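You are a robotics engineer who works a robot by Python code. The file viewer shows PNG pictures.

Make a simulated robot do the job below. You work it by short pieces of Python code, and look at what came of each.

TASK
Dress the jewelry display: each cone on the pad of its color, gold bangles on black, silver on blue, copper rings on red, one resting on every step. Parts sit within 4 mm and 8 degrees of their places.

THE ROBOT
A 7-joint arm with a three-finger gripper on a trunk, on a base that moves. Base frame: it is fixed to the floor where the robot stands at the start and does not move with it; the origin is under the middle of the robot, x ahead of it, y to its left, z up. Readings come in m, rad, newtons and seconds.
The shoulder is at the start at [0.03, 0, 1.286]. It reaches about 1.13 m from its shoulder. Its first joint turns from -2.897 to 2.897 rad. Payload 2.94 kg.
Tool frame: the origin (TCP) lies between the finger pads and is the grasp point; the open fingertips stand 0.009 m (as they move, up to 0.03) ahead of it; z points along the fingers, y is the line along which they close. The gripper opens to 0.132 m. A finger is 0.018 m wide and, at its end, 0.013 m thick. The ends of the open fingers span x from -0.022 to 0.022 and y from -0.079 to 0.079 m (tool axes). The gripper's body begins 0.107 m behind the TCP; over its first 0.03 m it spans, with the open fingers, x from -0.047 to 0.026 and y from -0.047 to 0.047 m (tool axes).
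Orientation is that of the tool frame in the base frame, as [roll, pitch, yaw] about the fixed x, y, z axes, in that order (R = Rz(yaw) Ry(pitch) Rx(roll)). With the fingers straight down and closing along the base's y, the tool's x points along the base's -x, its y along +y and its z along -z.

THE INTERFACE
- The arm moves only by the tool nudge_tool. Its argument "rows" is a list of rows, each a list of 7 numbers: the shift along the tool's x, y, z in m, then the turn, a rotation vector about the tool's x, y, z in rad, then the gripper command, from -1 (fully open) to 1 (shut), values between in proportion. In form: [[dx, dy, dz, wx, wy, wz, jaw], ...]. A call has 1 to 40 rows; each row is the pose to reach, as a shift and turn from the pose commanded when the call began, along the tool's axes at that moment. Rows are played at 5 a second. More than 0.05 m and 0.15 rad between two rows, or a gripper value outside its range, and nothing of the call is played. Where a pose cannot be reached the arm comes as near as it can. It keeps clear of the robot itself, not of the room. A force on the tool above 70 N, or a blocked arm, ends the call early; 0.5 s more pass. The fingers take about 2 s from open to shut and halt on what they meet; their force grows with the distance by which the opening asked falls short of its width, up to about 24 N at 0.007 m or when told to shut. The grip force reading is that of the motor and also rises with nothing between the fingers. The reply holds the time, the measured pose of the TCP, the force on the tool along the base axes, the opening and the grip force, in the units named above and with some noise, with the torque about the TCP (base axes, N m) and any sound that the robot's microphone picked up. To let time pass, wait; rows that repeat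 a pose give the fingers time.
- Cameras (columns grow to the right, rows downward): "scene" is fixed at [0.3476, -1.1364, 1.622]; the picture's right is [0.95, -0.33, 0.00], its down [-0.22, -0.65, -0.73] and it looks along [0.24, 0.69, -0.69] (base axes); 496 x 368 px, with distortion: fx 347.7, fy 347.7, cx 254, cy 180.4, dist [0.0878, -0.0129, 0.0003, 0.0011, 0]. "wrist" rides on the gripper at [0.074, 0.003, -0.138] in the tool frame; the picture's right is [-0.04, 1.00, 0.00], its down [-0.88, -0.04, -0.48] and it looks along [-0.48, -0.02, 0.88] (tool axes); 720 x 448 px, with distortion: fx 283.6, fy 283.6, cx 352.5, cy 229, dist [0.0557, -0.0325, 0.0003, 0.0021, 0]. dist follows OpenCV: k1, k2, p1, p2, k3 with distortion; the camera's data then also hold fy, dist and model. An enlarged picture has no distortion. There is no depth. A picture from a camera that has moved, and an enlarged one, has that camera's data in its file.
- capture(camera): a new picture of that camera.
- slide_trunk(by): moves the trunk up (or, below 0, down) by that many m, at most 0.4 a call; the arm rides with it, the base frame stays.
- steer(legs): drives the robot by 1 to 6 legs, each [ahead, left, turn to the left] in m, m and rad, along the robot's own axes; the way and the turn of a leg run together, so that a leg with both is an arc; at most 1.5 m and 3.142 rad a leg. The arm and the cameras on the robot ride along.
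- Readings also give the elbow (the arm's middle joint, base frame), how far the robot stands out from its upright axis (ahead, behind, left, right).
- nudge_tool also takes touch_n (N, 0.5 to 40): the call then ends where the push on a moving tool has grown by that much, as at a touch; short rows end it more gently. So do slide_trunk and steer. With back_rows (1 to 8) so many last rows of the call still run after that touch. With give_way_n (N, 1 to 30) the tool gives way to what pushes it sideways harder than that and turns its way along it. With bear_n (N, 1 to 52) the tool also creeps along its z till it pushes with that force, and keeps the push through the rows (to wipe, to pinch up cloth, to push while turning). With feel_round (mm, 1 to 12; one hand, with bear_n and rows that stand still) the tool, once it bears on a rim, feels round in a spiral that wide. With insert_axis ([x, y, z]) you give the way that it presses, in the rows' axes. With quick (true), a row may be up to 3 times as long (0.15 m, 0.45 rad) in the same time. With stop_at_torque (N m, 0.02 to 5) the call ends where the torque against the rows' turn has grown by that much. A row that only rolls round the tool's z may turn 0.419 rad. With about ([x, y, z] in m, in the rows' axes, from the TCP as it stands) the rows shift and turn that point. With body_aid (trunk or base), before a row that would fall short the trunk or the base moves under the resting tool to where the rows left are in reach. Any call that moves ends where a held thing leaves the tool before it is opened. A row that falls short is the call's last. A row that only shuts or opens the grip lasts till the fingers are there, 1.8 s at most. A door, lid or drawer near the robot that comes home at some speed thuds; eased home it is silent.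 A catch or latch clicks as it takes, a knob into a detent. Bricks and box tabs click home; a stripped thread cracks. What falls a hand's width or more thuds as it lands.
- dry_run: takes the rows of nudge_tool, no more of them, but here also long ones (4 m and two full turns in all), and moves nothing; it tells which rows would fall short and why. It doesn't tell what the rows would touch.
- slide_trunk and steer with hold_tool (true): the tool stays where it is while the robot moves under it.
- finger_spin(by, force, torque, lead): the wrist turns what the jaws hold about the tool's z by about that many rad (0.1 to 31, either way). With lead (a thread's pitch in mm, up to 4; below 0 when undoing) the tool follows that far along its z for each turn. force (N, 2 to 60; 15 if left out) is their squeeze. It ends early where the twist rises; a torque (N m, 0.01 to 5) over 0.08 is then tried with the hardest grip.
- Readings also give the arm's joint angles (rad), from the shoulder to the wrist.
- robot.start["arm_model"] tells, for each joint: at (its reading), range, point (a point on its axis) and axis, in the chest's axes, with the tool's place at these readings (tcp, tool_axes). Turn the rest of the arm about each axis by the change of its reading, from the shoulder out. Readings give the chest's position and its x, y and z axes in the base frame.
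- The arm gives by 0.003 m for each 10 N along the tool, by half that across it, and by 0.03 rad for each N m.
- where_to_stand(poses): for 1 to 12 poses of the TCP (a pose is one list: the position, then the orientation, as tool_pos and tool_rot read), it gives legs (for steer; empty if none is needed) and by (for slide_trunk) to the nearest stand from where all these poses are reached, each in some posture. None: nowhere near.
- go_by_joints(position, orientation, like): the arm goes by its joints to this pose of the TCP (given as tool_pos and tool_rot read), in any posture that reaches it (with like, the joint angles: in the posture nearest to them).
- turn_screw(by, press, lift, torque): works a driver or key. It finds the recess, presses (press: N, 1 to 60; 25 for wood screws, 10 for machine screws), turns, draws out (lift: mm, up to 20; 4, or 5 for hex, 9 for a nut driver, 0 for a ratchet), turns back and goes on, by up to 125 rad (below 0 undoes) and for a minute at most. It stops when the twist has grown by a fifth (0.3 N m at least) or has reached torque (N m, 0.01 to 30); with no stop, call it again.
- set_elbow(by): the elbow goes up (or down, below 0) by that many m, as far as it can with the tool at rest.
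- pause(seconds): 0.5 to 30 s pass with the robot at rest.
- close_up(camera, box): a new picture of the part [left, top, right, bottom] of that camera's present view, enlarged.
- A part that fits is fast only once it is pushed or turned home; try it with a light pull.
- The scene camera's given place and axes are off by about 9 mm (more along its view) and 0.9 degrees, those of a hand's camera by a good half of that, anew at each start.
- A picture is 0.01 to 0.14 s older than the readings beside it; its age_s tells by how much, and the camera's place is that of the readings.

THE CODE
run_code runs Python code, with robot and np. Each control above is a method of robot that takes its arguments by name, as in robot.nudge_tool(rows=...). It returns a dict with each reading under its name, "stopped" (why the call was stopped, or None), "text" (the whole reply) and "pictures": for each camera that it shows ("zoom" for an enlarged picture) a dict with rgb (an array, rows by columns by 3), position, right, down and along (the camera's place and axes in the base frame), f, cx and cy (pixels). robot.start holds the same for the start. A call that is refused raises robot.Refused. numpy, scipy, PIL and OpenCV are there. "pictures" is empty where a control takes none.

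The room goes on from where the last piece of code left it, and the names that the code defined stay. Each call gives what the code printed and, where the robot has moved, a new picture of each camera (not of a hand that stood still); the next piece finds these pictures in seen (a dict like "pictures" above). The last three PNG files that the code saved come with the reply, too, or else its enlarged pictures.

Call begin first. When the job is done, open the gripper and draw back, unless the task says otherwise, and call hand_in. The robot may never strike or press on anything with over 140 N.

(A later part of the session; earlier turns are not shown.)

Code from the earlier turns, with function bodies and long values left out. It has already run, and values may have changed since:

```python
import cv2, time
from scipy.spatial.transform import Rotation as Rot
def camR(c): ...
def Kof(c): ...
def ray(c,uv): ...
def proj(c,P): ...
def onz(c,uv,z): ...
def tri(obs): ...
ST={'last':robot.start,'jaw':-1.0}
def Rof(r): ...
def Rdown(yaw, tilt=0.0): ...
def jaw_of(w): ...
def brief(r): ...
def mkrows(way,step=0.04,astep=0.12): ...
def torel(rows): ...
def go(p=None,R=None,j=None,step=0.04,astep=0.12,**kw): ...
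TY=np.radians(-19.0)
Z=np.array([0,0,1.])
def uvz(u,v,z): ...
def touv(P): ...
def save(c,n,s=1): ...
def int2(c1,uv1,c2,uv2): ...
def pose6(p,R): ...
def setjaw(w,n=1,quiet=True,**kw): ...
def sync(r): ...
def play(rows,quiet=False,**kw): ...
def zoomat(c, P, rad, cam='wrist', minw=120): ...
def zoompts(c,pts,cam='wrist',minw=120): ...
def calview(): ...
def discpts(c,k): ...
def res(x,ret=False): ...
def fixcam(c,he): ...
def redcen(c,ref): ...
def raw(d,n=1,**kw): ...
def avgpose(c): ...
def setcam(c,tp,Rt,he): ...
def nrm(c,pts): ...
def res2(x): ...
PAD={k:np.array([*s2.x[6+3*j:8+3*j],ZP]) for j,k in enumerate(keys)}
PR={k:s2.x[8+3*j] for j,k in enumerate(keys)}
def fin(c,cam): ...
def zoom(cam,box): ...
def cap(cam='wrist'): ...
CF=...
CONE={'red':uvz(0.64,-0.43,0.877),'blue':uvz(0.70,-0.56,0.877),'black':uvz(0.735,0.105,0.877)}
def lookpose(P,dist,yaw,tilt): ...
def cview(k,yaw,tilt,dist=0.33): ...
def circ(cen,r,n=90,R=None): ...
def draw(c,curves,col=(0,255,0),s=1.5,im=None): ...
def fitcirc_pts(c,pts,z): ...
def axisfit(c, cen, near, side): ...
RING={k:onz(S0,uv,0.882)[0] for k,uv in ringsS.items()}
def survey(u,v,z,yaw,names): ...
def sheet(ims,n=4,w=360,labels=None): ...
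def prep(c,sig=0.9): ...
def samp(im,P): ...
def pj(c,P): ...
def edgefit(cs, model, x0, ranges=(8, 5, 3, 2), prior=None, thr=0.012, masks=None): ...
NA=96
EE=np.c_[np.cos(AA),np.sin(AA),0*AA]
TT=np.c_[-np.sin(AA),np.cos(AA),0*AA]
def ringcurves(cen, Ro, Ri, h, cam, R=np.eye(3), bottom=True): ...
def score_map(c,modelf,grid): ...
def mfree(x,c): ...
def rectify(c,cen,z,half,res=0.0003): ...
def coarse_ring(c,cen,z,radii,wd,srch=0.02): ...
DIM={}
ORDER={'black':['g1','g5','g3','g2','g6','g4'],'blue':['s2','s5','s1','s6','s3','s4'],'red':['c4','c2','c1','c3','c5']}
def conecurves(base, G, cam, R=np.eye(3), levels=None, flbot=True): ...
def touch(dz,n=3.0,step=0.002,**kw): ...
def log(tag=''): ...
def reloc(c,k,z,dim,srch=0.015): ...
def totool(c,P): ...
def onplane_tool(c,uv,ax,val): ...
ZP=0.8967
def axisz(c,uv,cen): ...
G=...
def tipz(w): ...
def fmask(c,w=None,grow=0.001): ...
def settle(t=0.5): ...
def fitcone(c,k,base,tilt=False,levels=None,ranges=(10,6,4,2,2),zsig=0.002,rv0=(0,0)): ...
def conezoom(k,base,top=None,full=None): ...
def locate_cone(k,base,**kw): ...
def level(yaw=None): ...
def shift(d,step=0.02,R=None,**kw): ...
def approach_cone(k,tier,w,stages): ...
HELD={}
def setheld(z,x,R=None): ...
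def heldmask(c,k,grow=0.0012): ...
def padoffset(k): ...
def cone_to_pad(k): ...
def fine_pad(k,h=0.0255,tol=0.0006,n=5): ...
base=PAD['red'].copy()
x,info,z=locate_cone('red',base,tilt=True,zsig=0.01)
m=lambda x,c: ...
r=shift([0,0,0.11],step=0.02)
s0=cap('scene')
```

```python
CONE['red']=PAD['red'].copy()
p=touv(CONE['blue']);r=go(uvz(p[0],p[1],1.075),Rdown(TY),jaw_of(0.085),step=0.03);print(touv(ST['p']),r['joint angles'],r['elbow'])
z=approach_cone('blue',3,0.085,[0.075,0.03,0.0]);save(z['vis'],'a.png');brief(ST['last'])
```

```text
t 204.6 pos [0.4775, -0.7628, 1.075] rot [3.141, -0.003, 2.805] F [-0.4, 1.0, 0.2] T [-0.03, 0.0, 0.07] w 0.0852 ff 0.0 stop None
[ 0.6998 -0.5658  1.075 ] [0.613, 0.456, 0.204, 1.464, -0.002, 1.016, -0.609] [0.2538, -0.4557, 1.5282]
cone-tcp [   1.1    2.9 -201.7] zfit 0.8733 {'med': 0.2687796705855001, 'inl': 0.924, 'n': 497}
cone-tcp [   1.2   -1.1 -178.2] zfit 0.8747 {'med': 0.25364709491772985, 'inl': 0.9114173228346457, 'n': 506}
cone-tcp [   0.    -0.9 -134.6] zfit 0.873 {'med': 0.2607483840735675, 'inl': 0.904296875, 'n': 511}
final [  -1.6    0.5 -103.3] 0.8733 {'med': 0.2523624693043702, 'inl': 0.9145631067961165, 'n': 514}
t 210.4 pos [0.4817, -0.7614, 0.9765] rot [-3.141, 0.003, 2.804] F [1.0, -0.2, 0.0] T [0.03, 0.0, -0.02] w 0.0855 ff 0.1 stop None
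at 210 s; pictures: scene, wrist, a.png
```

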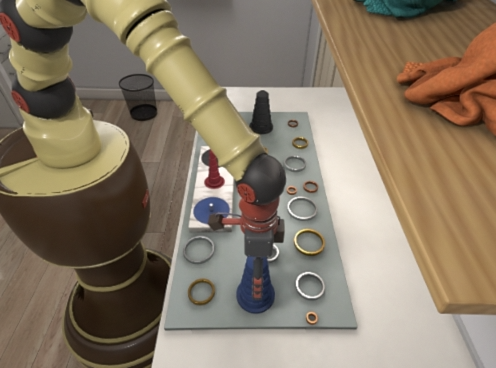

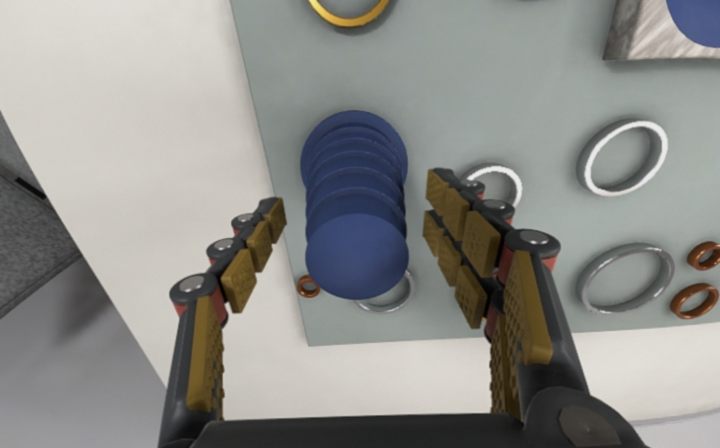

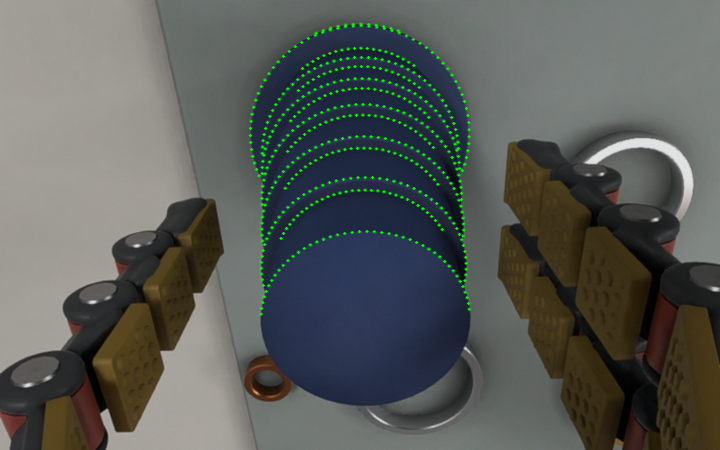

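```python
def grab_cone(k,tier):
    D=2*(G[k][2]-tier*G[k][3])
    setjaw(D+0.008,2)
    for i in range(3):
        x,info,z=locate_cone(k,CONE[k]);d=x[:3]-z['tp'];print('pre',(touv(d)*1000).round(1))
        if np.hypot(*d[:2])<0.0008: break
        raw([d[0]*0.8,d[1]*0.8,0],2)
    r=setjaw(D-0.009,3);brief(r)
    r=shift([0,0,0.02],step=0.005);brief(r)
    x,info,z=locate_cone(k,x[:3]+[0,0,0.02],tilt=True);print(touv(x[:3]-z['tp'])*1000,x[3:],info,ST['last']['mean force'])
    setheld(z,x);return z
z=grab_cone('blue',3);save(z['vis'],'b.png')
if abs(HELD['b'][2]-0.103)<0.005 and ST['last']['finger_force']>15:
    d,xc,z=cone_to_pad('blue');d,xc,z=fine_pad('blue',h=0.027);save(z['vis'],'a.png')
```

```text
pre [  -1.7    0.6 -103.4]
pre [   0.1   -0.5 -103.7]
t 214.8 pos [0.4803, -0.7603, 0.9772] rot [-3.139, 0.002, 2.804] F [0.6, 0.9, 0.5] T [0.11, -0.04, 0.02] w 0.0554 ff 23.5 stop None
t 216.1 pos [0.4807, -0.761, 0.996] rot [-3.136, 0.003, 2.806] F [-0.4, 0.5, -0.9] T [-0.01, 0.01, 0.01] w 0.0554 ff 23.6 stop None
[  -0.0424   -0.6698 -103.3326] [-0.0078  0.0021] {'med': 0.24566265141874022, 'inl': 0.8979118329466357, 'n': 428} [-0.03, -0.02, -2.09]
pad-base [  0.24   1.19 -50.09] padz 0.8969 tilt [ 0.0022 -0.0034] 0.86 {'med': 0.1885374916811069, 'inl': 1.0, 'n': 40}
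pad-base [ -0.83  -0.29 -27.32] padz 0.8965 tilt [ 0.0025 -0.0029] 0.9 {'med': 0.19653379654628225, 'inl': 1.0, 'n': 45}
pad-base [ -0.87  -0.26 -27.23] padz 0.8965 tilt [ 0.0026 -0.0029] 0.89 {'med': 0.1946188476781494, 'inl': 1.0, 'n': 45}
pad-base [  0.05   0.8  -27.16] padz 0.8966 tilt [ 0.0033 -0.0031] 0.88 {'med': 0.2326000412962345, 'inl': 1.0, 'n': 44}
pad-base [  0.06   0.8  -27.22] padz 0.8965 tilt [ 0.0033 -0.0032] 0.89 {'med': 0.223286539830487, 'inl': 1.0, 'n': 44}
pad-base [ -0.1   -0.54 -27.32] padz 0.8969 tilt [ 0.0037 -0.0036] 0.88 {'med': 0.24178530758191755, 'inl': 1.0, 'n': 44}
at 228 s; pictures: scene, wrist, b.png, a.png
```

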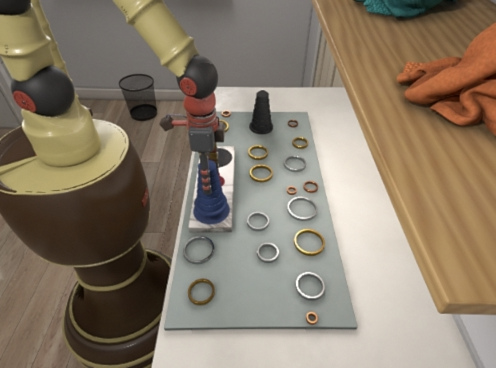

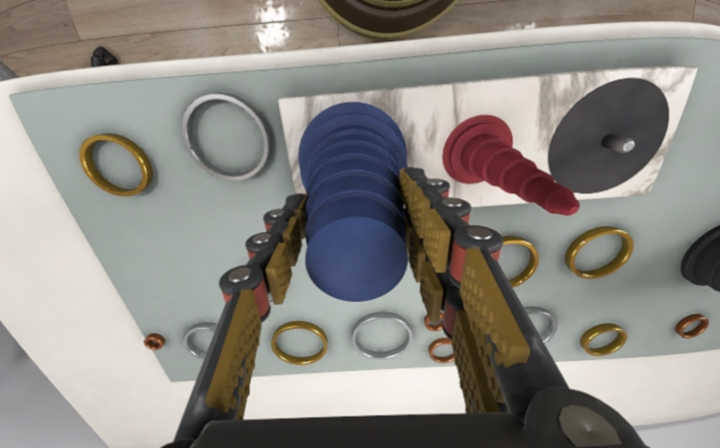

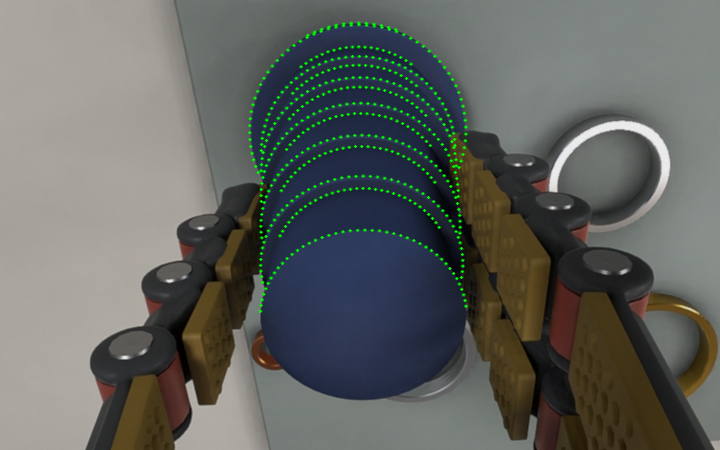

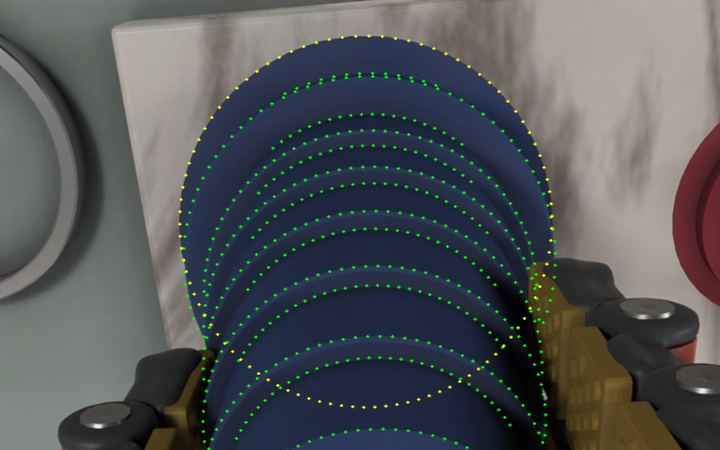

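```python
def seat_cone(k):
    for i in range(4):
        d,xc,z=padoffset(k)
        if d[2]>-0.0035 and i>0: break
        if i>0 and d[2]<-0.019 and ST['bad']: print('caught on top');return z,False
        if np.hypot(*d[:2])>0.0005 and i>0: raw([d[0],d[1],0],2)
        r=touch(-0.013 if d[2]<-0.02 else d[2]-0.005,4 if d[2]<-0.02 else 8,step=0.0015);brief(r)
    print(ST['last']['mean force']);return z,d[2]>-0.0035
z,ok=seat_cone('blue');save(z['vis'],'a.png');print(ok)
```

```text
pad-base [ -0.1   -0.5  -27.38] padz 0.8968 tilt [ 0.0036 -0.0034] 0.9 {'med': 0.22073164472180995, 'inl': 1.0, 'n': 44}
t 230.4 pos [0.4365, -0.4936, 1.0138] rot [3.136, 0.001, 2.812] F [-0.1, 0.5, -2.0] T [0.0, 0.0, 0.01] w 0.0554 ff 23.5 stop None
pad-base [ -0.63  -0.53 -13.7 ] padz 0.8967 tilt [-0.0019 -0.0119] 0.89 {'med': 0.2332837578277424, 'inl': 1.0, 'n': 51}
t 234.6 pos [0.4387, -0.4935, 1.0013] rot [3.136, 0.003, 2.812] F [1.2, -0.9, -1.5] T [-0.04, -0.02, 0.05] w 0.0554 ff 23.3 stop stopped in row 13: the force on the tool changed by as much as was asked; the commanded pose now lies on the row's line, as far along as the tool got
pad-base [ 0.21 -0.27 -1.26] padz 0.897 tilt [-0.0042 -0.0053] 0.9 {'med': 0.22119122614067957, 'inl': 1.0, 'n': 53}
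[1.4, -1.29, -1.85]
True
at 235 s; pictures: scene, wrist, a.png
```

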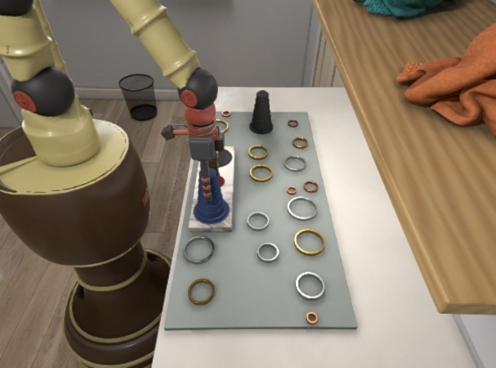

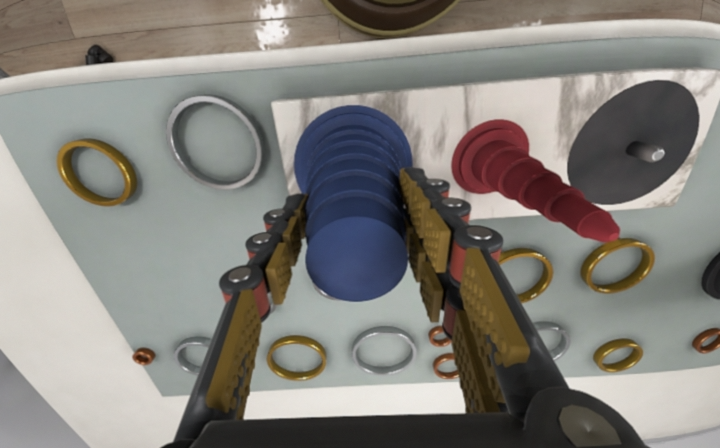

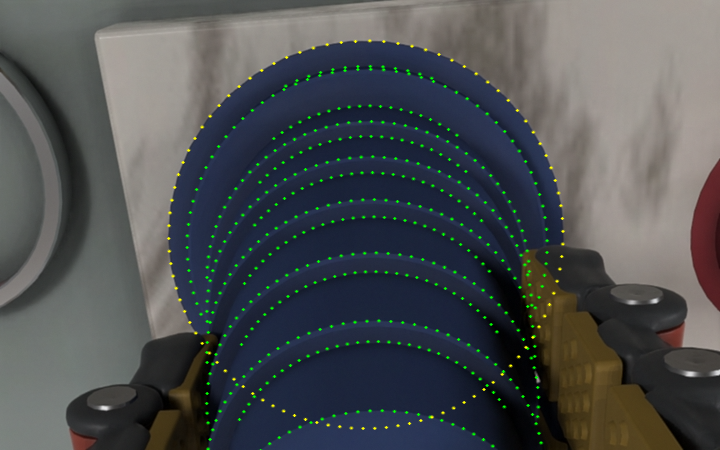

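```python
def finish_cone(k,w):
    r=touch(-0.006,12,step=0.001);brief(r)
    r=setjaw(w,3)
    x,info,z=locate_cone(k,PAD[k],tilt=True,zsig=0.01);print('rest',touv(x[:3]),x[3:],info,touv(PAD[k]))
    CONE[k]=PAD[k].copy()
    r=shift([0,0,1.10-ST['p'][2]],step=0.02);brief(r);return z
z=finish_cone('blue',0.08);save(z['vis'],'b.png')
p=touv(CONE['black']);r=play(mkrows([(uvz(0.66,0.0,1.10),Rdown(TY),None),(uvz(p[0]-0.002,p[1],1.07),None,jaw_of(0.085))],step=0.03));print(touv(ST['p']),r['joint angles'],r['elbow'])
z=approach_cone('black',3,0.085,[0.075,0.03,0.0]);save(z['vis'],'a.png');brief(ST['last'])
```

```text
t 237.0 pos [0.4386, -0.4936, 1.0012] rot [3.137, 0.001, 2.812] F [2.9, -0.3, -1.0] T [-0.03, -0.09, 0.0] w 0.0554 ff 23.5 stop stopped in row 7: the force on the tool changed by as much as was asked; the commanded pose now lies on the row's line, as far along as the tool got
rest [ 0.5739 -0.3248  0.8975] [-0.    -0.001] {'med': 0.2581761332427928, 'inl': 0.9216061185468452, 'n': 513} [ 0.5747 -0.3248  0.8967]
t 240.7 pos [0.4351, -0.4946, 1.1004] rot [3.137, 0.001, 2.812] F [0.5, 0.6, 0.8] T [-0.03, 0.0, 0.0] w 0.0798 ff 0.1 stop None
t 245.3 pos [0.712, -0.1198, 1.0656] rot [-3.136, -0.003, 2.811] F [-0.3, -0.1, -0.1] T [-0.01, -0.03, -0.01] w 0.0849 ff 0.1 stop None
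[0.7122 0.1185 1.0656] [-0.524, 0.38, 0.284, 1.506, -0.005, 0.969, 0.522] [0.3488, -0.1913, 1.5342]
cone-tcp [   3.    -2.7 -192.4] zfit 0.8737 {'med': 0.25337133184666044, 'inl': 0.874031007751938, 'n': 505}
cone-tcp [  -0.7    2.4 -178.9] zfit 0.8734 {'med': 0.2429235885601405, 'inl': 0.87374749498998, 'n': 487}
cone-tcp [  -1.4   -1.2 -135.3] zfit 0.8739 {'med': 0.27042483918677385, 'inl': 0.8688845401174168, 'n': 501}
final [   2.3    1.1 -101.3] 0.8729 {'med': 0.26226142400495644, 'inl': 0.8449905482041588, 'n': 521}
t 251.5 pos [0.7124, -0.1246, 0.9742] rot [3.141, 0.003, 2.811] F [1.1, 0.6, -1.0] T [0.01, -0.02, -0.01] w 0.0849 ff 0.1 stop None
at 251 s; pictures: scene, wrist, b.png, a.png
```

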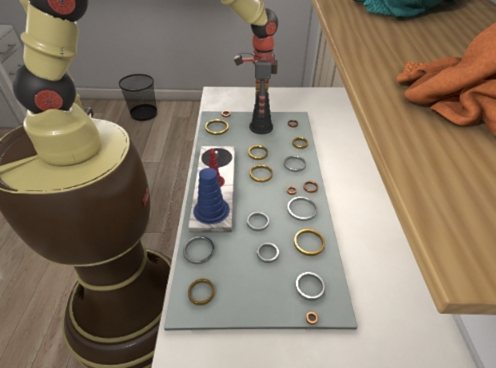

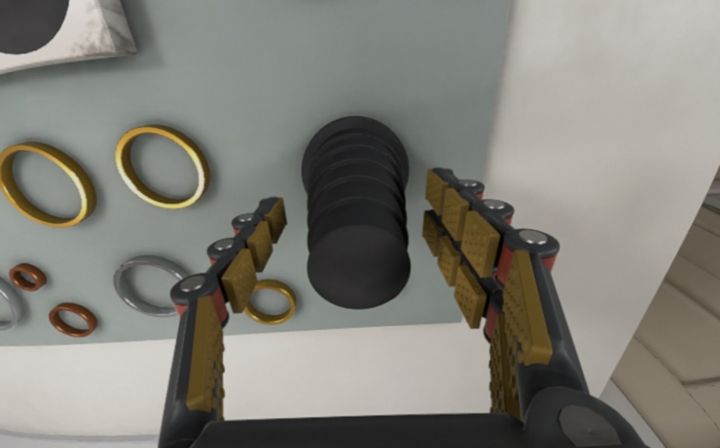

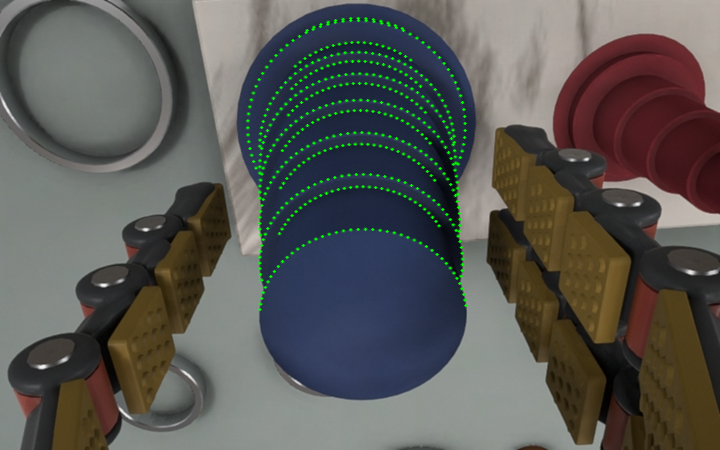

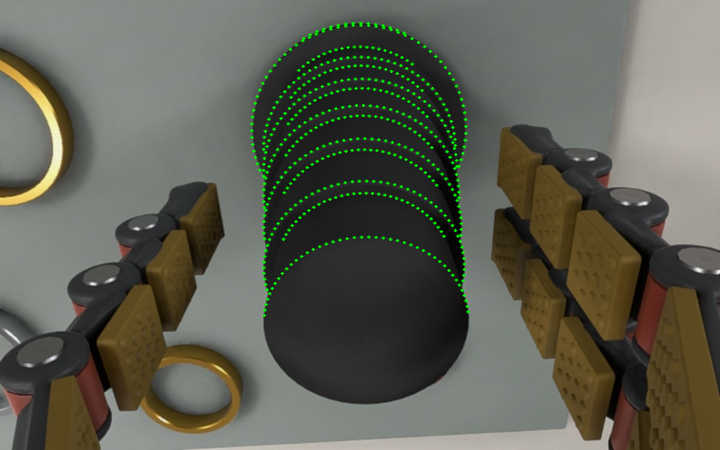

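```python
raw((0,0,0.002),2)
z=grab_cone('black',3);save(z['vis'],'b.png')
if abs(HELD['b'][2]-0.103)<0.005 and ST['last']['finger_force']>15:
    d,xc,z=cone_to_pad('black');d,xc,z=fine_pad('black',h=0.027);save(z['vis'],'a.png')
```

```text
pre [   2.2   -0.1 -104.1]
pre [   0.2   -0.3 -104.1]
t 256.3 pos [0.7141, -0.1233, 0.9787] rot [-3.141, 0.002, 2.811] F [0.3, 0.2, 0.0] T [0.03, 0.02, -0.02] w 0.0558 ff 19.7 stop None
t 257.7 pos [0.7138, -0.1249, 0.9964] rot [-3.141, 0.002, 2.811] F [0.2, 0.9, -1.3] T [0.0, -0.01, 0.01] w 0.0558 ff 19.3 stop None
[  -0.0702    0.1747 -104.0059] [ 0.0017 -0.0006] {'med': 0.2762497405866026, 'inl': 0.875, 'n': 422} [-0.3, -0.19, -1.81]
pad-base [ -0.1   -0.04 -51.51] padz 0.8965 tilt [-0.     -0.0019] 0.86 {'med': 0.2126473352644061, 'inl': 1.0, 'n': 40}
pad-base [  1.12   0.43 -28.71] padz 0.896 tilt [-0.0002 -0.0026] 0.87 {'med': 0.2269484269146189, 'inl': 1.0, 'n': 43}
pad-base [  1.15   0.44 -28.97] padz 0.8958 tilt [-0.0002 -0.0027] 0.86 {'med': 0.22518871058858558, 'inl': 1.0, 'n': 42}
pad-base [  0.06   0.4  -27.61] padz 0.897 tilt [-0.0001 -0.0016] 0.87 {'med': 0.24332113428928898, 'inl': 1.0, 'n': 44}
at 266 s; pictures: scene, wrist, b.png, a.png
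```

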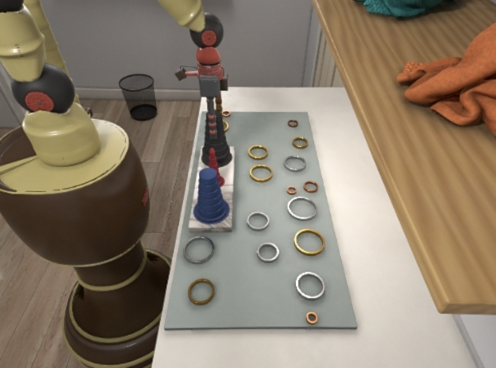

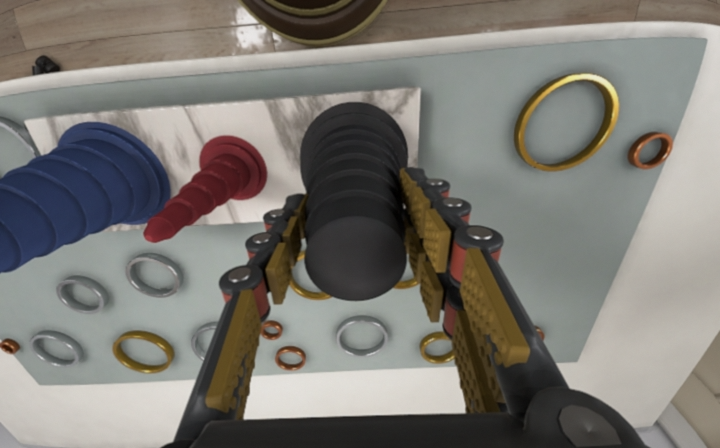

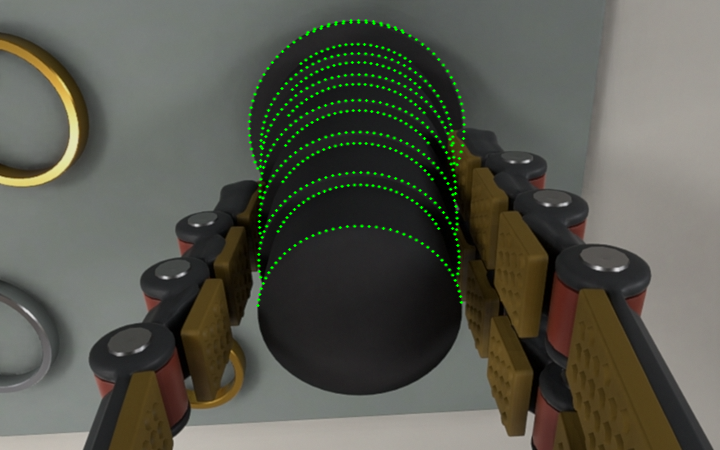

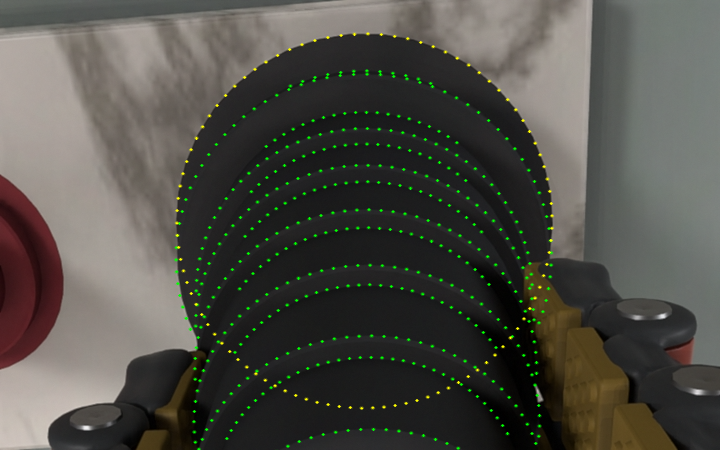

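```python
z,ok=seat_cone('black');print(ok,ST['p'])
if ok and ST['p'][2]<1.005: z=finish_cone('black',0.08)
save(z['vis'],'a.png')
# slab corners from a calibration view
print(touv(onz(CF[0],[(161,52),(524,19),(500,145),(200,166)],ZP)))
DONE=[]
def clearance(n,yaw,extra=0.012):
    w=2*DIM[n][0]+extra;R=Rdown(TY+yaw);pts=[]
    for sg,hx in((-1,0.009),(1,0.022)):
        for x in np.linspace(-hx,hx,7):
            for y in (0,0.007,0.014): pts.append([x,sg*(w/2+y),0])
    P=RING[n]+np.array(pts)@R.T;best=(1,'')
    for m in RING:
        if m!=n and m not in DONE: best=min(best,(np.linalg.norm(P[:,:2]-RING[m][:2],axis=1).min()-DIM[m][0],m))
    q=touv(P);du=np.maximum(abs(q[:,0]-0.5716)-0.064,0);dv=np.maximum(abs(q[:,1]+0.21)-0.18,0);best=min(best,(np.hypot(du,dv).min()-0.005,'slab'))
    cam=RING[n]+R@[0.074,0,0]
    for k in CONE: best=min(best,(np.linalg.norm(cam[:2]-CONE[k][:2])-0.045,'cam-'+k))
    return best
for k in ORDER:
    for n in ORDER[k]:
        print(n,[(int(np.degrees(y)),int(clearance(n,y)[0]*1000),clearance(n,y)[1]) for y in np.radians([0,30,-30,60,-60,90,-90])]);DONE.append(n)
DONE=[]
```

```text
pad-base [ -0.01   0.4  -27.49] padz 0.897 tilt [-0.0002 -0.0014] 0.87 {'med': 0.22533306804627923, 'inl': 1.0, 'n': 44}
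t 268.1 pos [0.5064, -0.275, 1.0146] rot [-3.137, -0.008, 2.813] F [-0.1, -0.9, -2.7] T [0.01, 0.0, 0.01] w 0.0558 ff 19.5 stop None
pad-base [ -0.05   0.5  -15.18] padz 0.8962 tilt [-0.001 -0.004] 0.88 {'med': 0.2461835622373506, 'inl': 1.0, 'n': 48}
t 272.2 pos [0.5066, -0.2764, 1.0022] rot [-3.137, -0.008, 2.813] F [0.1, -0.9, -1.6] T [0.0, -0.02, -0.03] w 0.0558 ff 19.3 stop stopped in row 13: the force on the tool changed by as much as was asked; the commanded pose now lies on the row's line, as far along as the tool got
pad-base [-0.34 -0.15 -0.96] padz 0.8973 tilt [-0.0013 -0.0015] 0.9 {'med': 0.23736396303646035, 'inl': 1.0, 'n': 53}
[0.32, -0.3, -1.52]
True [ 0.5064 -0.2764  1.0022]
t 274.7 pos [0.5068, -0.2762, 1.0022] rot [-3.137, -0.008, 2.813] F [0.5, -1.3, -0.5] T [-0.02, -0.03, 0.04] w 0.0558 ff 19.4 stop stopped in row 7: the force on the tool changed by as much as was asked; the commanded pose now lies on the row's line, as far along as the tool got
rest [ 0.5689 -0.0961  0.8976] [-0.0003  0.0006] {'med': 0.2512053760162679, 'inl': 0.8715953307392996, 'n': 499} [ 0.5685 -0.0952  0.8967]
t 278.2 pos [0.5066, -0.2745, 1.0994] rot [-3.137, -0.008, 2.813] F [-0.4, 0.3, -0.1] T [0.01, 0.01, -0.01] w 0.08 ff 0.0 stop None
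[[ 0.5196 -0.3846  0.8967]
 [ 0.5109 -0.0381  0.8967]
 [ 0.6251 -0.0368  0.8967]
 [ 0.6324 -0.3812  0.8967]]
g1 [(0, 11, 'c1'), (29, 30, 'c1'), (-29, 12, 'c1'), (59, 58, 'c1'), (-59, 26, 'c1'), (90, 67, 'c1'), (-90, 54, 'c1')]
g5 [(0, 14, 's2'), (29, 11, 's2'), (-29, 13, 's2'), (59, 33, 's2'), (-59, 27, 's4'), (90, 24, 's4'), (-90, 29, 's4')]
g3 [(0, 15, 'g2'), (29, 11, 'g2'), (-29, 16, 'g2'), (59, 13, 'slab'), (-59, 19, 'slab'), (90, 16, 'slab'), (-90, 16, 'slab')]
g2 [(0, 36, 'cam-black'), (29, 26, 'slab'), (-29, 28, 'slab'), (59, 5, 'slab'), (-59, 12, 'slab'), (90, 9, 'slab'), (-90, 9, 'slab')]
g6 [(0, 25, 's5'), (29, 22, 's5'), (-29, 26, 's5'), (59, 32, 's5'), (-59, 48, 's5'), (90, 55, 's5'), (-90, 67, 's5')]
g4 [(0, 27, 's1'), (29, 39, 's1'), (-29, 28, 's1'), (59, 59, 'c2'), (-59, 42, 's1'), (90, 51, 's1'), (-90, 64, 's1')]
s2 [(0, -2, 'c3'), (29, 0, 'c3'), (-29, 11, 'c4'), (59, 14, 'c3'), (-59, 20, 'c4'), (90, 41, 's3'), (-90, 48, 's3')]
s5 [(0, -5, 'slab'), (29, -5, 'slab'), (-29, -5, 'slab'), (59, 0, 'slab'), (-59, 0, 'slab'), (90, 27, 'slab'), (-90, 5, 'cam-blue')]
s1 [(0, 38, 'c4'), (29, 36, 'c4'), (-29, 58, 'c3'), (59, 50, 'c4'), (-59, 79, 'c3'), (90, 77, 'c4'), (-90, 64, 'c4')]
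s6 [(0, 10, 'c5'), (29, 21, 'c5'), (-29, 17, 'c5'), (59, 46, 'c5'), (-59, 42, 'c5'), (90, 52, 'c5'), (-90, 57, 'c5')]
s3 [(0, 16, 'cam-blue'), (29, 20, 'slab'), (-29, 23, 'cam-blue'), (59, 9, 'slab'), (-59, 16, 'slab'), (90, 14, 'slab'), (-90, 14, 'slab')]
s4 [(0, 67, 'slab'), (29, 53, 'slab'), (-29, 80, 'cam-blue'), (59, 58, 'slab'), (-59, 83, 'slab'), (90, 53, 'slab'), (-90, 62, 'slab')]
c4 [(0, 37, 'c3'), (29, 26, 'c3'), (-29, 19, 'c3'), (59, 8, 'c3'), (-59, 4, 'c3'), (90, 2, 'c3'), (-90, 4, 'c3')]
c2 [(0, 218, 'c1'), (29, 203, 'c1'), (-29, 215, 'slab'), (59, 201, 'c1'), (-59, 211, 'c1'), (90, 203, 'c1'), (-90, 205, 'c1')]
c1 [(0, 181, 'slab'), (29, 181, 'slab'), (-29, 181, 'slab'), (59, 181, 'cam-black'), (-59, 192, 'slab'), (90, 170, 'cam-black'), (-90, 196, 'slab')]
c3 [(0, 117, 'cam-red'), (29, 131, 'slab'), (-29, 129, 'cam-red'), (59, 126, 'slab'), (-59, 132, 'slab'), (90, 132, 'slab'), (-90, 132, 'slab')]
c5 [(0, 250, 'slab'), (29, 254, 'slab'), (-29, 258, 'slab'), (59, 251, 'slab'), (-59, 266, 'cam-blue'), (90, 252, 'slab'), (-90, 262, 'slab')]
at 278 s; pictures: scene, wrist, a.png
```

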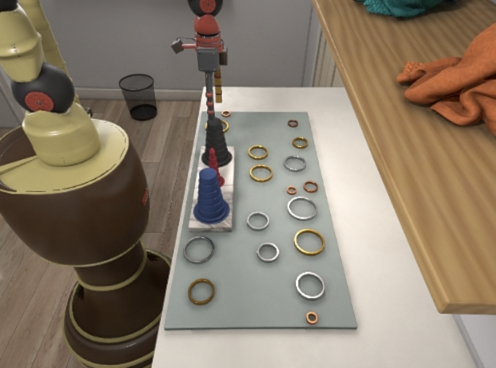

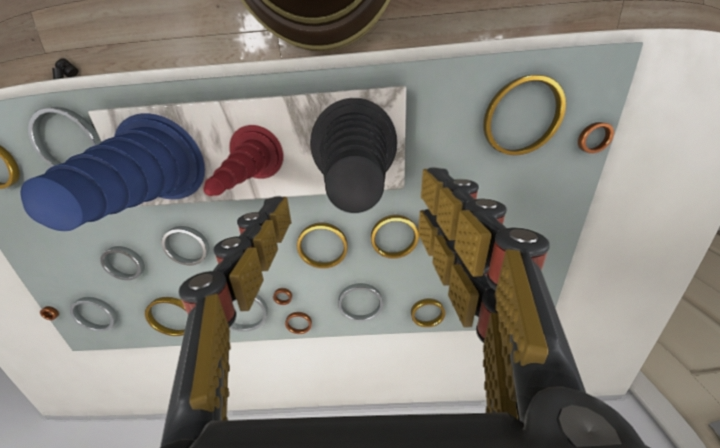

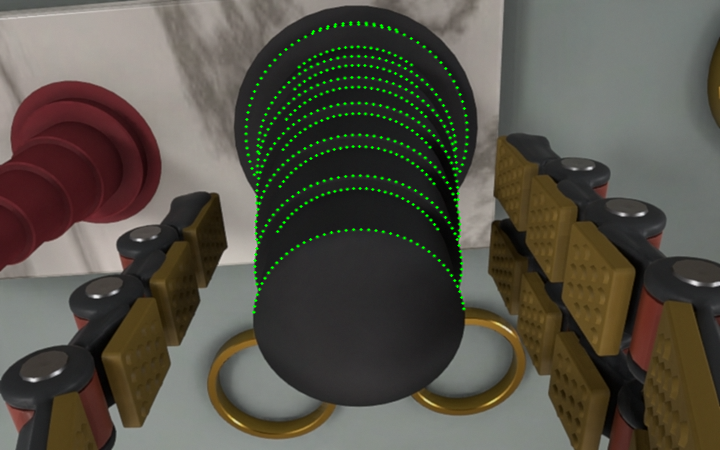

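```python
settle();c=cap();z=zoompts(c,np.vstack([circ(CONE['blue']+[0,0,0.138],0.035,12),circ(CONE['blue']+[0,0,0.1],0.035,12)]))
x,info=fitcone(z,'blue',CONE['blue']);print(touv(x),info)
im=draw(z,[circ(x+[0,0,0.1384],0.0221,48)],s=1.5);im=draw(z,[circ(x+[0,0,0.1384+h],0.004,16) for h in (0.008,0.012,0.016)],(255,255,0),1.5,im);save(im,'a.png')
YAW=dict(g1=90,g5=0,g3=0,g2=0,g6=0,g4=0,s2=90,s5=90,s1=0,s6=30,s3=90,s4=0,c4=0,c2=0,c1=0,c3=0,c5=0)
ZT=1.105
def hover_ring(n):
    u,v,_=touv(RING[n]);R=Rdown(TY+np.radians(YAW[n]));w=2*DIM[n][0]+0.014;way=[]
    if ST['p'][2]<ZT-0.015: raise Exception('low start')
    if u>0.66:
        way+=[(uvz(0.69,v,ZT),R,jaw_of(w)),(uvz(min(u,0.71),v,0.98),None,None),(uvz(u,v,0.945),None,None)]
    else: way+=[(uvz(u,v,ZT),R,jaw_of(w)),(uvz(u,v,0.945),None,None)]
    return play(mkrows(way,step=0.03),quiet=True)
def fitring(z,n,cen,zsig=0.0005,tsig=None,coarse=True,ranges=(6,4,3,2),rv0=(0,0)):
    Ro,Ri,h=DIM[n];x0=np.array(cen,float)
    if coarse:
        b=coarse_ring(z,x0,x0[2]+h,[Ro-0.0002],Ro-Ri-0.0004,0.008);x0[:2]=b[1:3]
    def m(x,c):
        R=np.eye(3) if tsig is None else Rot.from_rotvec([x[4],x[5],0]).as_matrix()
        return ringcurves(x[:3],Ro+x[3],Ri-x[3],h,c['position'],R)
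    pr=lambda y:np.r_[(y[2]-cen[2])/zsig,y[3]/0.0003,[] if tsig is None else (y[4:6]-rv0)/tsig]
    x,info=edgefit([z],m,np.r_[x0,0,[] if tsig is None else rv0],ranges=ranges,prior=pr)
    P,T,v=m(x,z);z['vis']=draw(z,[P[v]],s=1);return x,info
def ringzoom(n,cen):
    c=cap();z=zoompts(c,np.vstack([circ(cen,DIM[n][0]+0.007,12),circ(cen+[0,0,0.01],DIM[n][0]+0.007,12)]));z['mask']=fmask(z);return z
def locate_ring(n,zsig=0.0003,wait=True):
    if wait: settle()
    z=ringzoom(n,RING[n]);x,info=fitring(z,n,RING[n],zsig=zsig);d=x[:3]-z['tp']
    print(n,'ring-tcp',(touv(d)*1000).round(1),'zfit',round(x[2],4),'eb',round(x[3]*1000,2),'inl',round(info['inl'],2),'med',round(info['med'],2))
    if info['inl']>0.55: RING[n][:2]=x[:2]
    return d,x,info,z
r=hover_ring('g1');brief(r);print(r['joint angles'])
d,x,info,z=locate_ring('g1');save(z['vis'],'b.png')
```

```text
[ 0.5739 -0.3248  0.8961] {'med': 0.2548349537896546, 'inl': 0.8263305322128851, 'n': 343}
t 283.9 pos [0.5546, -0.0826, 0.9442] rot [-3.141, 0.009, -1.907] F [0.3, 0.2, 0.0] T [0.01, 0.02, 0.01] w 0.0999 ff 0.1 stop None
[-0.66, 0.192, 0.511, 1.878, 0.009, 0.55, -0.918]
g1 ring-tcp [ -0.5   1.5 -71.6] zfit 0.8727 eb 0.01 inl 0.97 med 0.25
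at 284 s; pictures: scene, wrist, a.png, b.png
```

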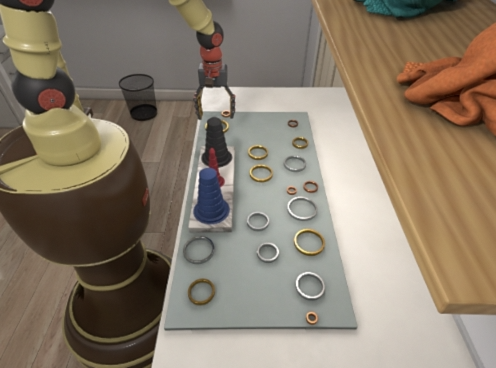

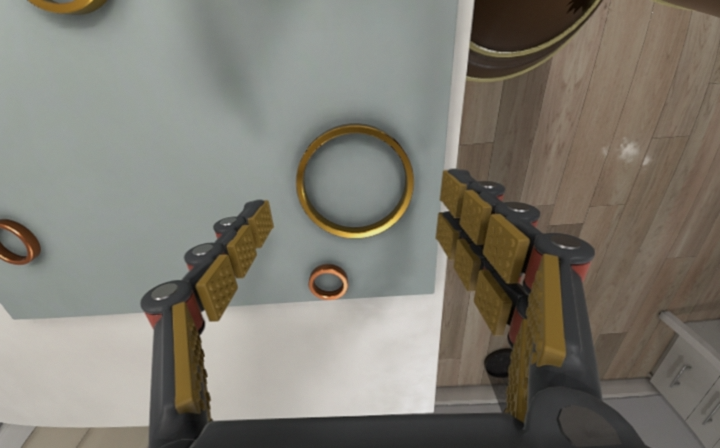

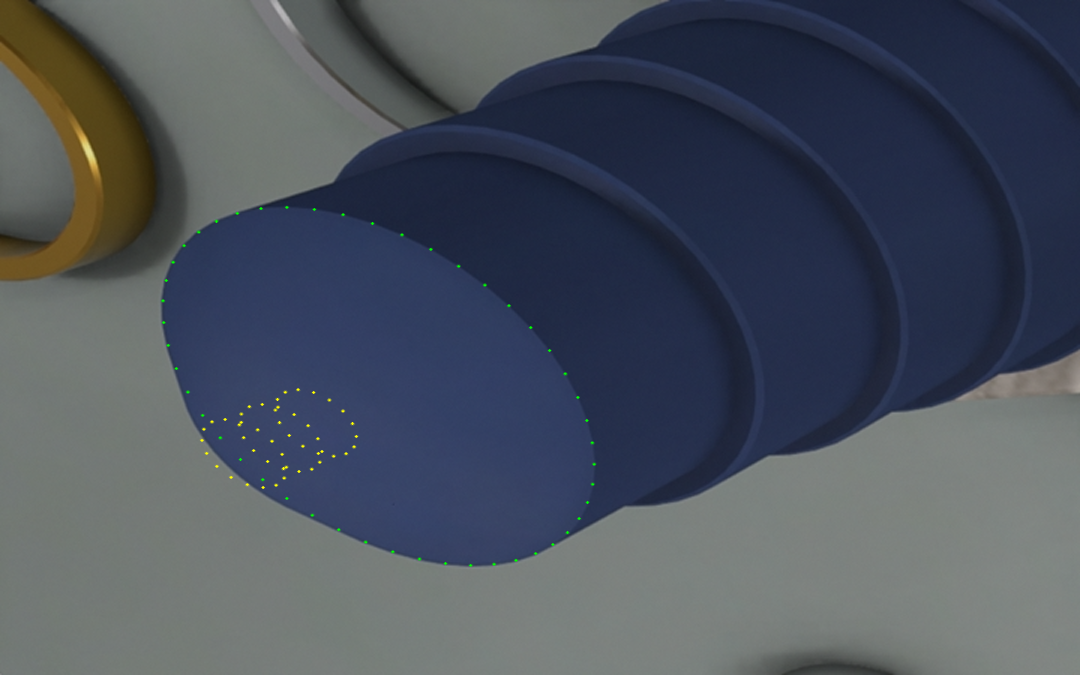

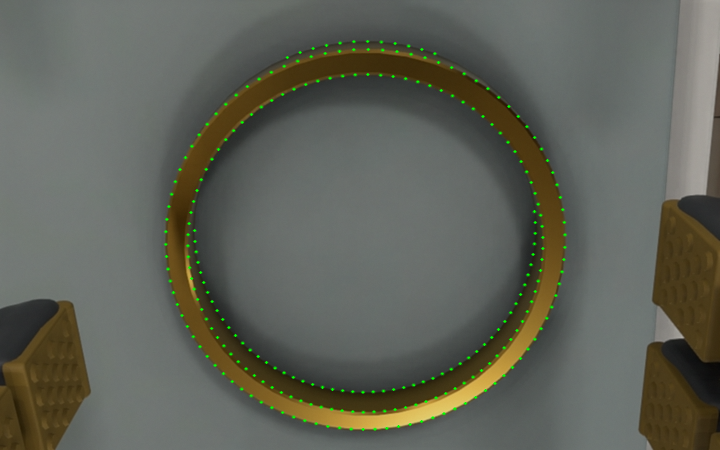

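```python
INH={}
def pick_ring(n,gap=0.0010):
    D=2*DIM[n][0];zg=tipz(D)+gap
    d,x,info,z=locate_ring(n)
    if info['inl']<0.55: raise Exception('poor fit')
    shift([d[0],d[1],d[2]+zg+0.012],R=level(),step=0.015)
    d,x,info,z=locate_ring(n)
    if np.hypot(*d[:2])>0.003:
        raw([d[0],d[1],0],2);d,x,info,z=locate_ring(n)
    r=play(mkrows([(ST['p']+[d[0]*.8,d[1]*.8,d[2]+zg],None,None)],step=0.004),quiet=True,touch_n=4)
    if r['stopped']: brief(r)
    zs=[]
    for i in range(4):
        d,x,info,z=locate_ring(n)
        if np.hypot(*d[:2])<0.0009 and abs(d[2]+zg)<0.0008: break
        raw([d[0]*.8,d[1]*.8,(d[2]+zg)*0.8],2)
    if abs(d[2]+zg)>0.002: raise Exception('height')
    r=setjaw(D+0.004,1)
    r=setjaw(D-0.010,3);settle();r=ST['last'];print('grip w',r['grip_width'],'D',round(D,4),'ff',r['finger_force'],'F',r['mean force'])
    z=ringzoom(n,RING[n]);x,info=fitring(z,n,RING[n],zsig=0.0003);b0=totool(z,x[:3])[0];print('gripped',(b0*1000).round(2),round(info['inl'],2))
    shift([0,0,0.03],step=0.008)
    return measure_held(n,b0)
def measure_held(n,b0):
    settle();c0=cap();cen=c0['tp']+c0['tR']@b0
    z=ringzoom(n,cen);x,info=fitring(z,n,cen,zsig=0.0005,tsig=0.02,coarse=False,ranges=(12,6,4,3,2))
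    INH.update(n=n,b=totool(z,x[:3])[0],R=z['tR'].T@Rot.from_rotvec([x[4],x[5],0]).as_matrix(),z=z)
    print('held',(INH['b']*1000).round(2),'eb',round(x[3]*1000,2),'tilt',x[4:].round(4),info,'w',ST['last']['grip_width'],ST['last']['finger_force'])
    return z
z=pick_ring('g1');save(z['vis'],'a.png',1.5)
```

```text
g1 ring-tcp [ -0.5   1.5 -71.6] zfit 0.8728 eb 0.01 inl 0.97 med 0.28
g1 ring-tcp [ -1.2  -0.8 -40.4] zfit 0.8723 eb -0.01 inl 0.94 med 0.27
g1 ring-tcp [  0.3   0.4 -25.5] zfit 0.8728 eb -0.0 inl 0.94 med 0.27
g1 ring-tcp [ -0.5  -0.5 -25.7] zfit 0.8731 eb -0.0 inl 0.94 med 0.25
grip w 0.085 D 0.0856 ff 20.9 F [0.06, 0.36, 0.99]
gripped [ 0.38  0.4  26.55] 0.97
held [ 0.38  0.37 26.56] eb -0.05 tilt [ 0.0031 -0.0015] {'med': 0.19514318092997696, 'inl': 0.9414225941422594, 'n': 237} w 0.085 21.3
at 294 s; pictures: scene, wrist, a.png
```

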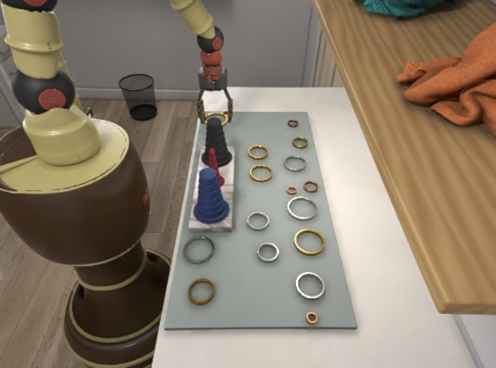

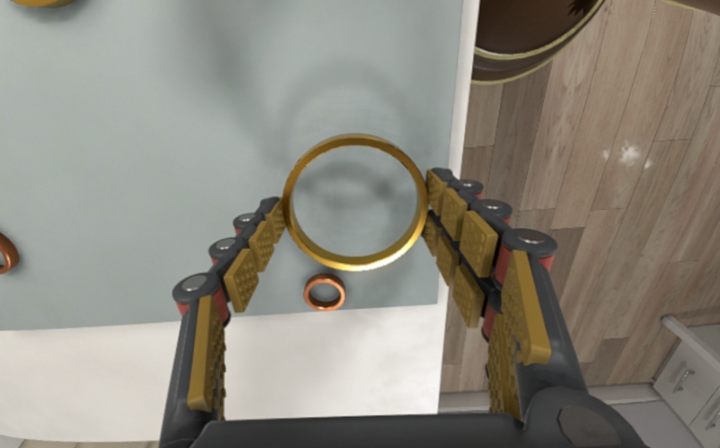

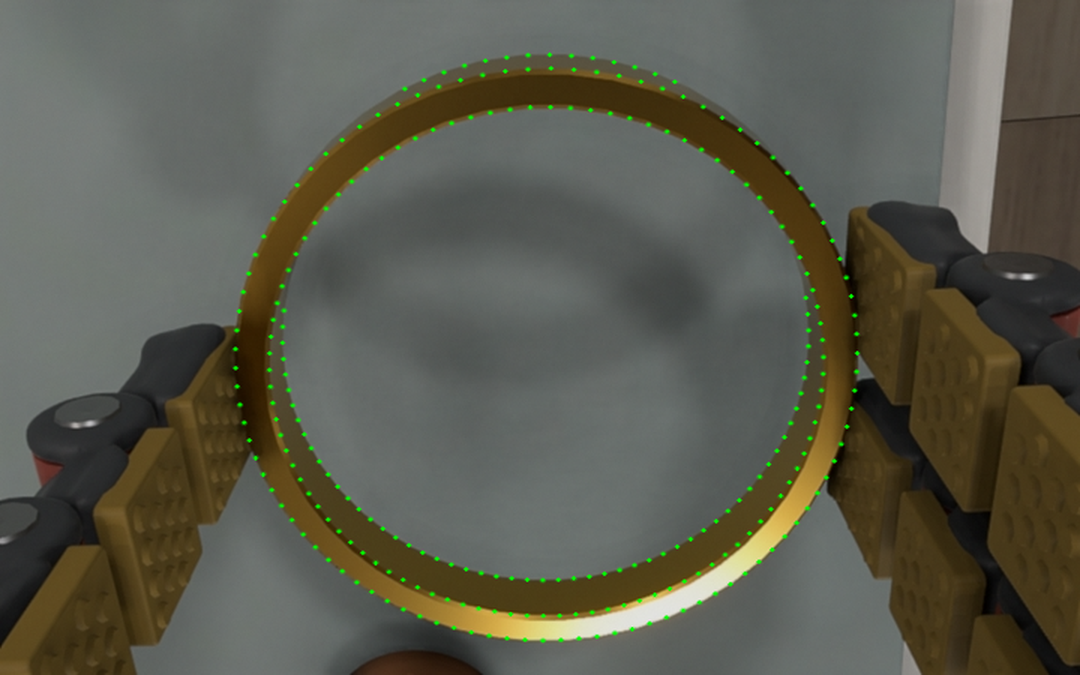

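```python
def annmask(c,cen,R,Ro,Ri,h,grow=0.0008,near=False):
    m=np.zeros(c['rgb'].shape[:2],np.uint8);a=np.arange(49)*2*np.pi/48;E=np.c_[np.cos(a),np.sin(a),0*a]@R.T;ax=R[:,2]
    dv=c['position']-cen;dv[2]=0;dv/=np.linalg.norm(dv)
    for i in range(48):
        if near and E[i]@dv<-0.25: continue
        P=np.array([cen+E[j]*r+ax*zz for j in(i,i+1) for r in(Ro+grow,Ri-grow) for zz in(-grow,h+grow)])
        cv2.fillConvexPoly(m,cv2.convexHull(pj(c,P).astype(np.int32)),1)
    return m>0
def stepz(k,i): return G[k][1]+i*G[k][4]
def coneof(n):
    for k in ORDER:
        if n in ORDER[k]: return k,ORDER[k].index(n)
BIAS={k:np.zeros(3) for k in ORDER}
def ring_vs_cone(wait=True,coarse=False,tag=''):
    n=INH['n'];k,i=coneof(n);N=int(G[k][5])
    if wait: settle()
    c=cap();rb=c['tp']+c['tR']@INH['b'];RR=c['tR']@INH['R'];B=CONE[k]
    z=zoompts(c,np.vstack([circ(B,PR[k]+0.004,16),circ(B+[0,0,stepz(k,N)],G[k][2]-G[k][3]*(N-1)+0.004,16),circ(rb,DIM[n][0]+0.003,16)]))
    hr=rb[2]-ZP;fm=fmask(z);mask=fm|annmask(z,rb,RR,*DIM[n],near=hr<stepz(k,N))
    for m_ in ORDER[k][:i]: mask|=annmask(z,B+[0,0,stepz(k,ORDER[k].index(m_))],np.eye(3),*DIM[m_],grow=0.0015,near=True)
    # depth from the pad's rim
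    cm=np.zeros(mask.shape,np.uint8);cv2.fillConvexPoly(cm,cv2.convexHull(pj(z,np.vstack([circ(B,G[k][0]+0.002,48),circ(B+[0,0,0.006],G[k][0]+0.002,48),circ(B+[0,0,stepz(k,N)],G[k][2]-G[k][3]*(N-1)+0.003,48)])).astype(np.int32)),1)
    z['mask']=mask|(cm>0)
    xp,ip=edgefit([z],lambda x,c:(x[:3]+EE*PR[k],TT,np.ones(NA,bool)),PAD[k],ranges=(8,4,2),prior=lambda y:np.array([(y[2]-ZP)/0.001]),thr=0.12)
    zp=ZP+(0.5*(xp[2]-ZP) if ip['n']>25 and abs(xp[2]-ZP)<0.003 else 0)+0.0004
    z['mask']=mask
    lev=list(range(i+1,N+1))
    m=lambda x,c:conecurves(np.array([x[0],x[1],zp]),G[k],c['position'],np.eye(3),lev)
    g=[B[:2]+[a,b] for a in np.arange(-3,3.1,0.5)*1e-3 for b in np.arange(-3,3.1,0.5)*1e-3]
    x1=g[int(score_map(z,m,g).argmax())]
    x,info=edgefit([z],m,x1,ranges=(4,3,2))
    xf,_=edgefit([z],lambda x,c:conecurves(x,G[k],c['position'],np.eye(3),lev),[*x,zp],ranges=(2,))
    P,T,v=m(x,z);z['vis']=draw(z,[P[v]],s=1)
    # has the ring stayed put in the fingers?
    if hr<stepz(k,N)+0.014:
        cm[:]=0;cv2.fillConvexPoly(cm,cv2.convexHull(pj(z,np.vstack([circ([*x,max(rb[2],ZP)+0.004],G[k][2]-G[k][3]*min(N-1,max(0,int((hr-0.006)/0.022)))+0.0003,48),circ([*x,ZP+stepz(k,N)],G[k][2]-G[k][3]*(N-1)+0.001,48),circ([*x,ZP+stepz(k,N)+0.014],0.004,12)])).astype(np.int32)),1)
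        z['mask']=fm|(cm>0)
    else: z['mask']=fm
    rv=Rot.from_matrix(RR).as_rotvec()[:2];Ro,Ri,h=DIM[n]
    mr=lambda y,c:ringcurves(np.array([y[0],y[1],rb[2]]),Ro,Ri,h,c['position'],RR,bottom=False)
    y,ir=edgefit([z],mr,rb[:2],ranges=(3,2));P,T,v=mr(y,z);z['vis']=draw(z,[P[v]],(255,255,0),1,z['vis'])
    d=np.r_[x-rb[:2],0]+BIAS[k];d[2]=rb[2]-(zp+stepz(k,i))
    print(tag,n,'off',(touv(d)*1000).round(2),'| padz %.1f conez %.1f inl %.2f n %d | ringslip'%((xp[2]-ZP)*1e3,(xf[2]-ZP)*1e3,info['inl'],info['n']),(touv([*(y-rb[:2]),0])[:2]*1000).round(2),'%.2f'%ir['inl'],'F',ST['last'].get('mean force'))
    INH['ok']=info['inl']>0.5;INH['rinl']=ir['inl'];INH['last']=z;INH['cx']=x
    return d,z
def carry(n):
    k,i=coneof(n);u,v,_=touv(ST['p']);way=[]
    if u>0.72: way+=[(uvz(u,v,0.945),None,None),(uvz(0.71,v,0.98),None,None),(uvz(0.69,v,ZT),None,None)]
    else: way+=[(uvz(u,v,ZT),None,None)]
    R=Rdown(TY);p=CONE[k]-R@INH['b'];p[2]=ZT;way+=[(p,R,None)]
    return play(mkrows(way,step=0.03),quiet=True)
def ringlevel():
    a=(ST['R']@INH['R'])[:,2];rv=np.cross(a,Z)
    rt=np.cross(-ST['R'][:,2],Z)
    return Rot.from_rotvec(0.5*(rv+rt)).as_matrix()@ST['R']
r=carry('g1');brief(r)
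d,z=ring_vs_cone();save(z['vis'],'a.png')
shift([d[0],d[1],-(d[2]-0.115)],R=ringlevel(),step=0.015);d,z=ring_vs_cone();save(z['vis'],'b.png')
shift([d[0]*.8,d[1]*.8,-(d[2]-0.056)],step=0.012);d,z=ring_vs_cone();save(z['vis'],'c.png')
```

```text
t 298.1 pos [0.508, -0.2772, 1.1073] rot [-3.141, 0.007, 2.814] F [-0.7, -0.8, 0.2] T [-0.01, -0.01, 0.03] w 0.085 ff 20.9 stop None
 g1 off [ -1.6    0.91 177.53] | padz -0.0 conez 0.5 inl 0.87 n 266 | ringslip [0.02 0.02] 0.90 F [-0.38, -0.01, -0.57]
 g1 off [  1.39  -2.24 112.29] | padz 0.1 conez 0.7 inl 0.81 n 286 | ringslip [ 0.03 -0.  ] 0.85 F [-0.13, -0.19, -0.6]
 g1 off [ 1.61  0.12 56.38] | padz -0.0 conez 0.8 inl 0.82 n 348 | ringslip [ 0.17 -0.03] 0.62 F [-0.09, -0.02, -0.48]
at 302 s; pictures: scene, wrist, a.png, b.png, c.png
```

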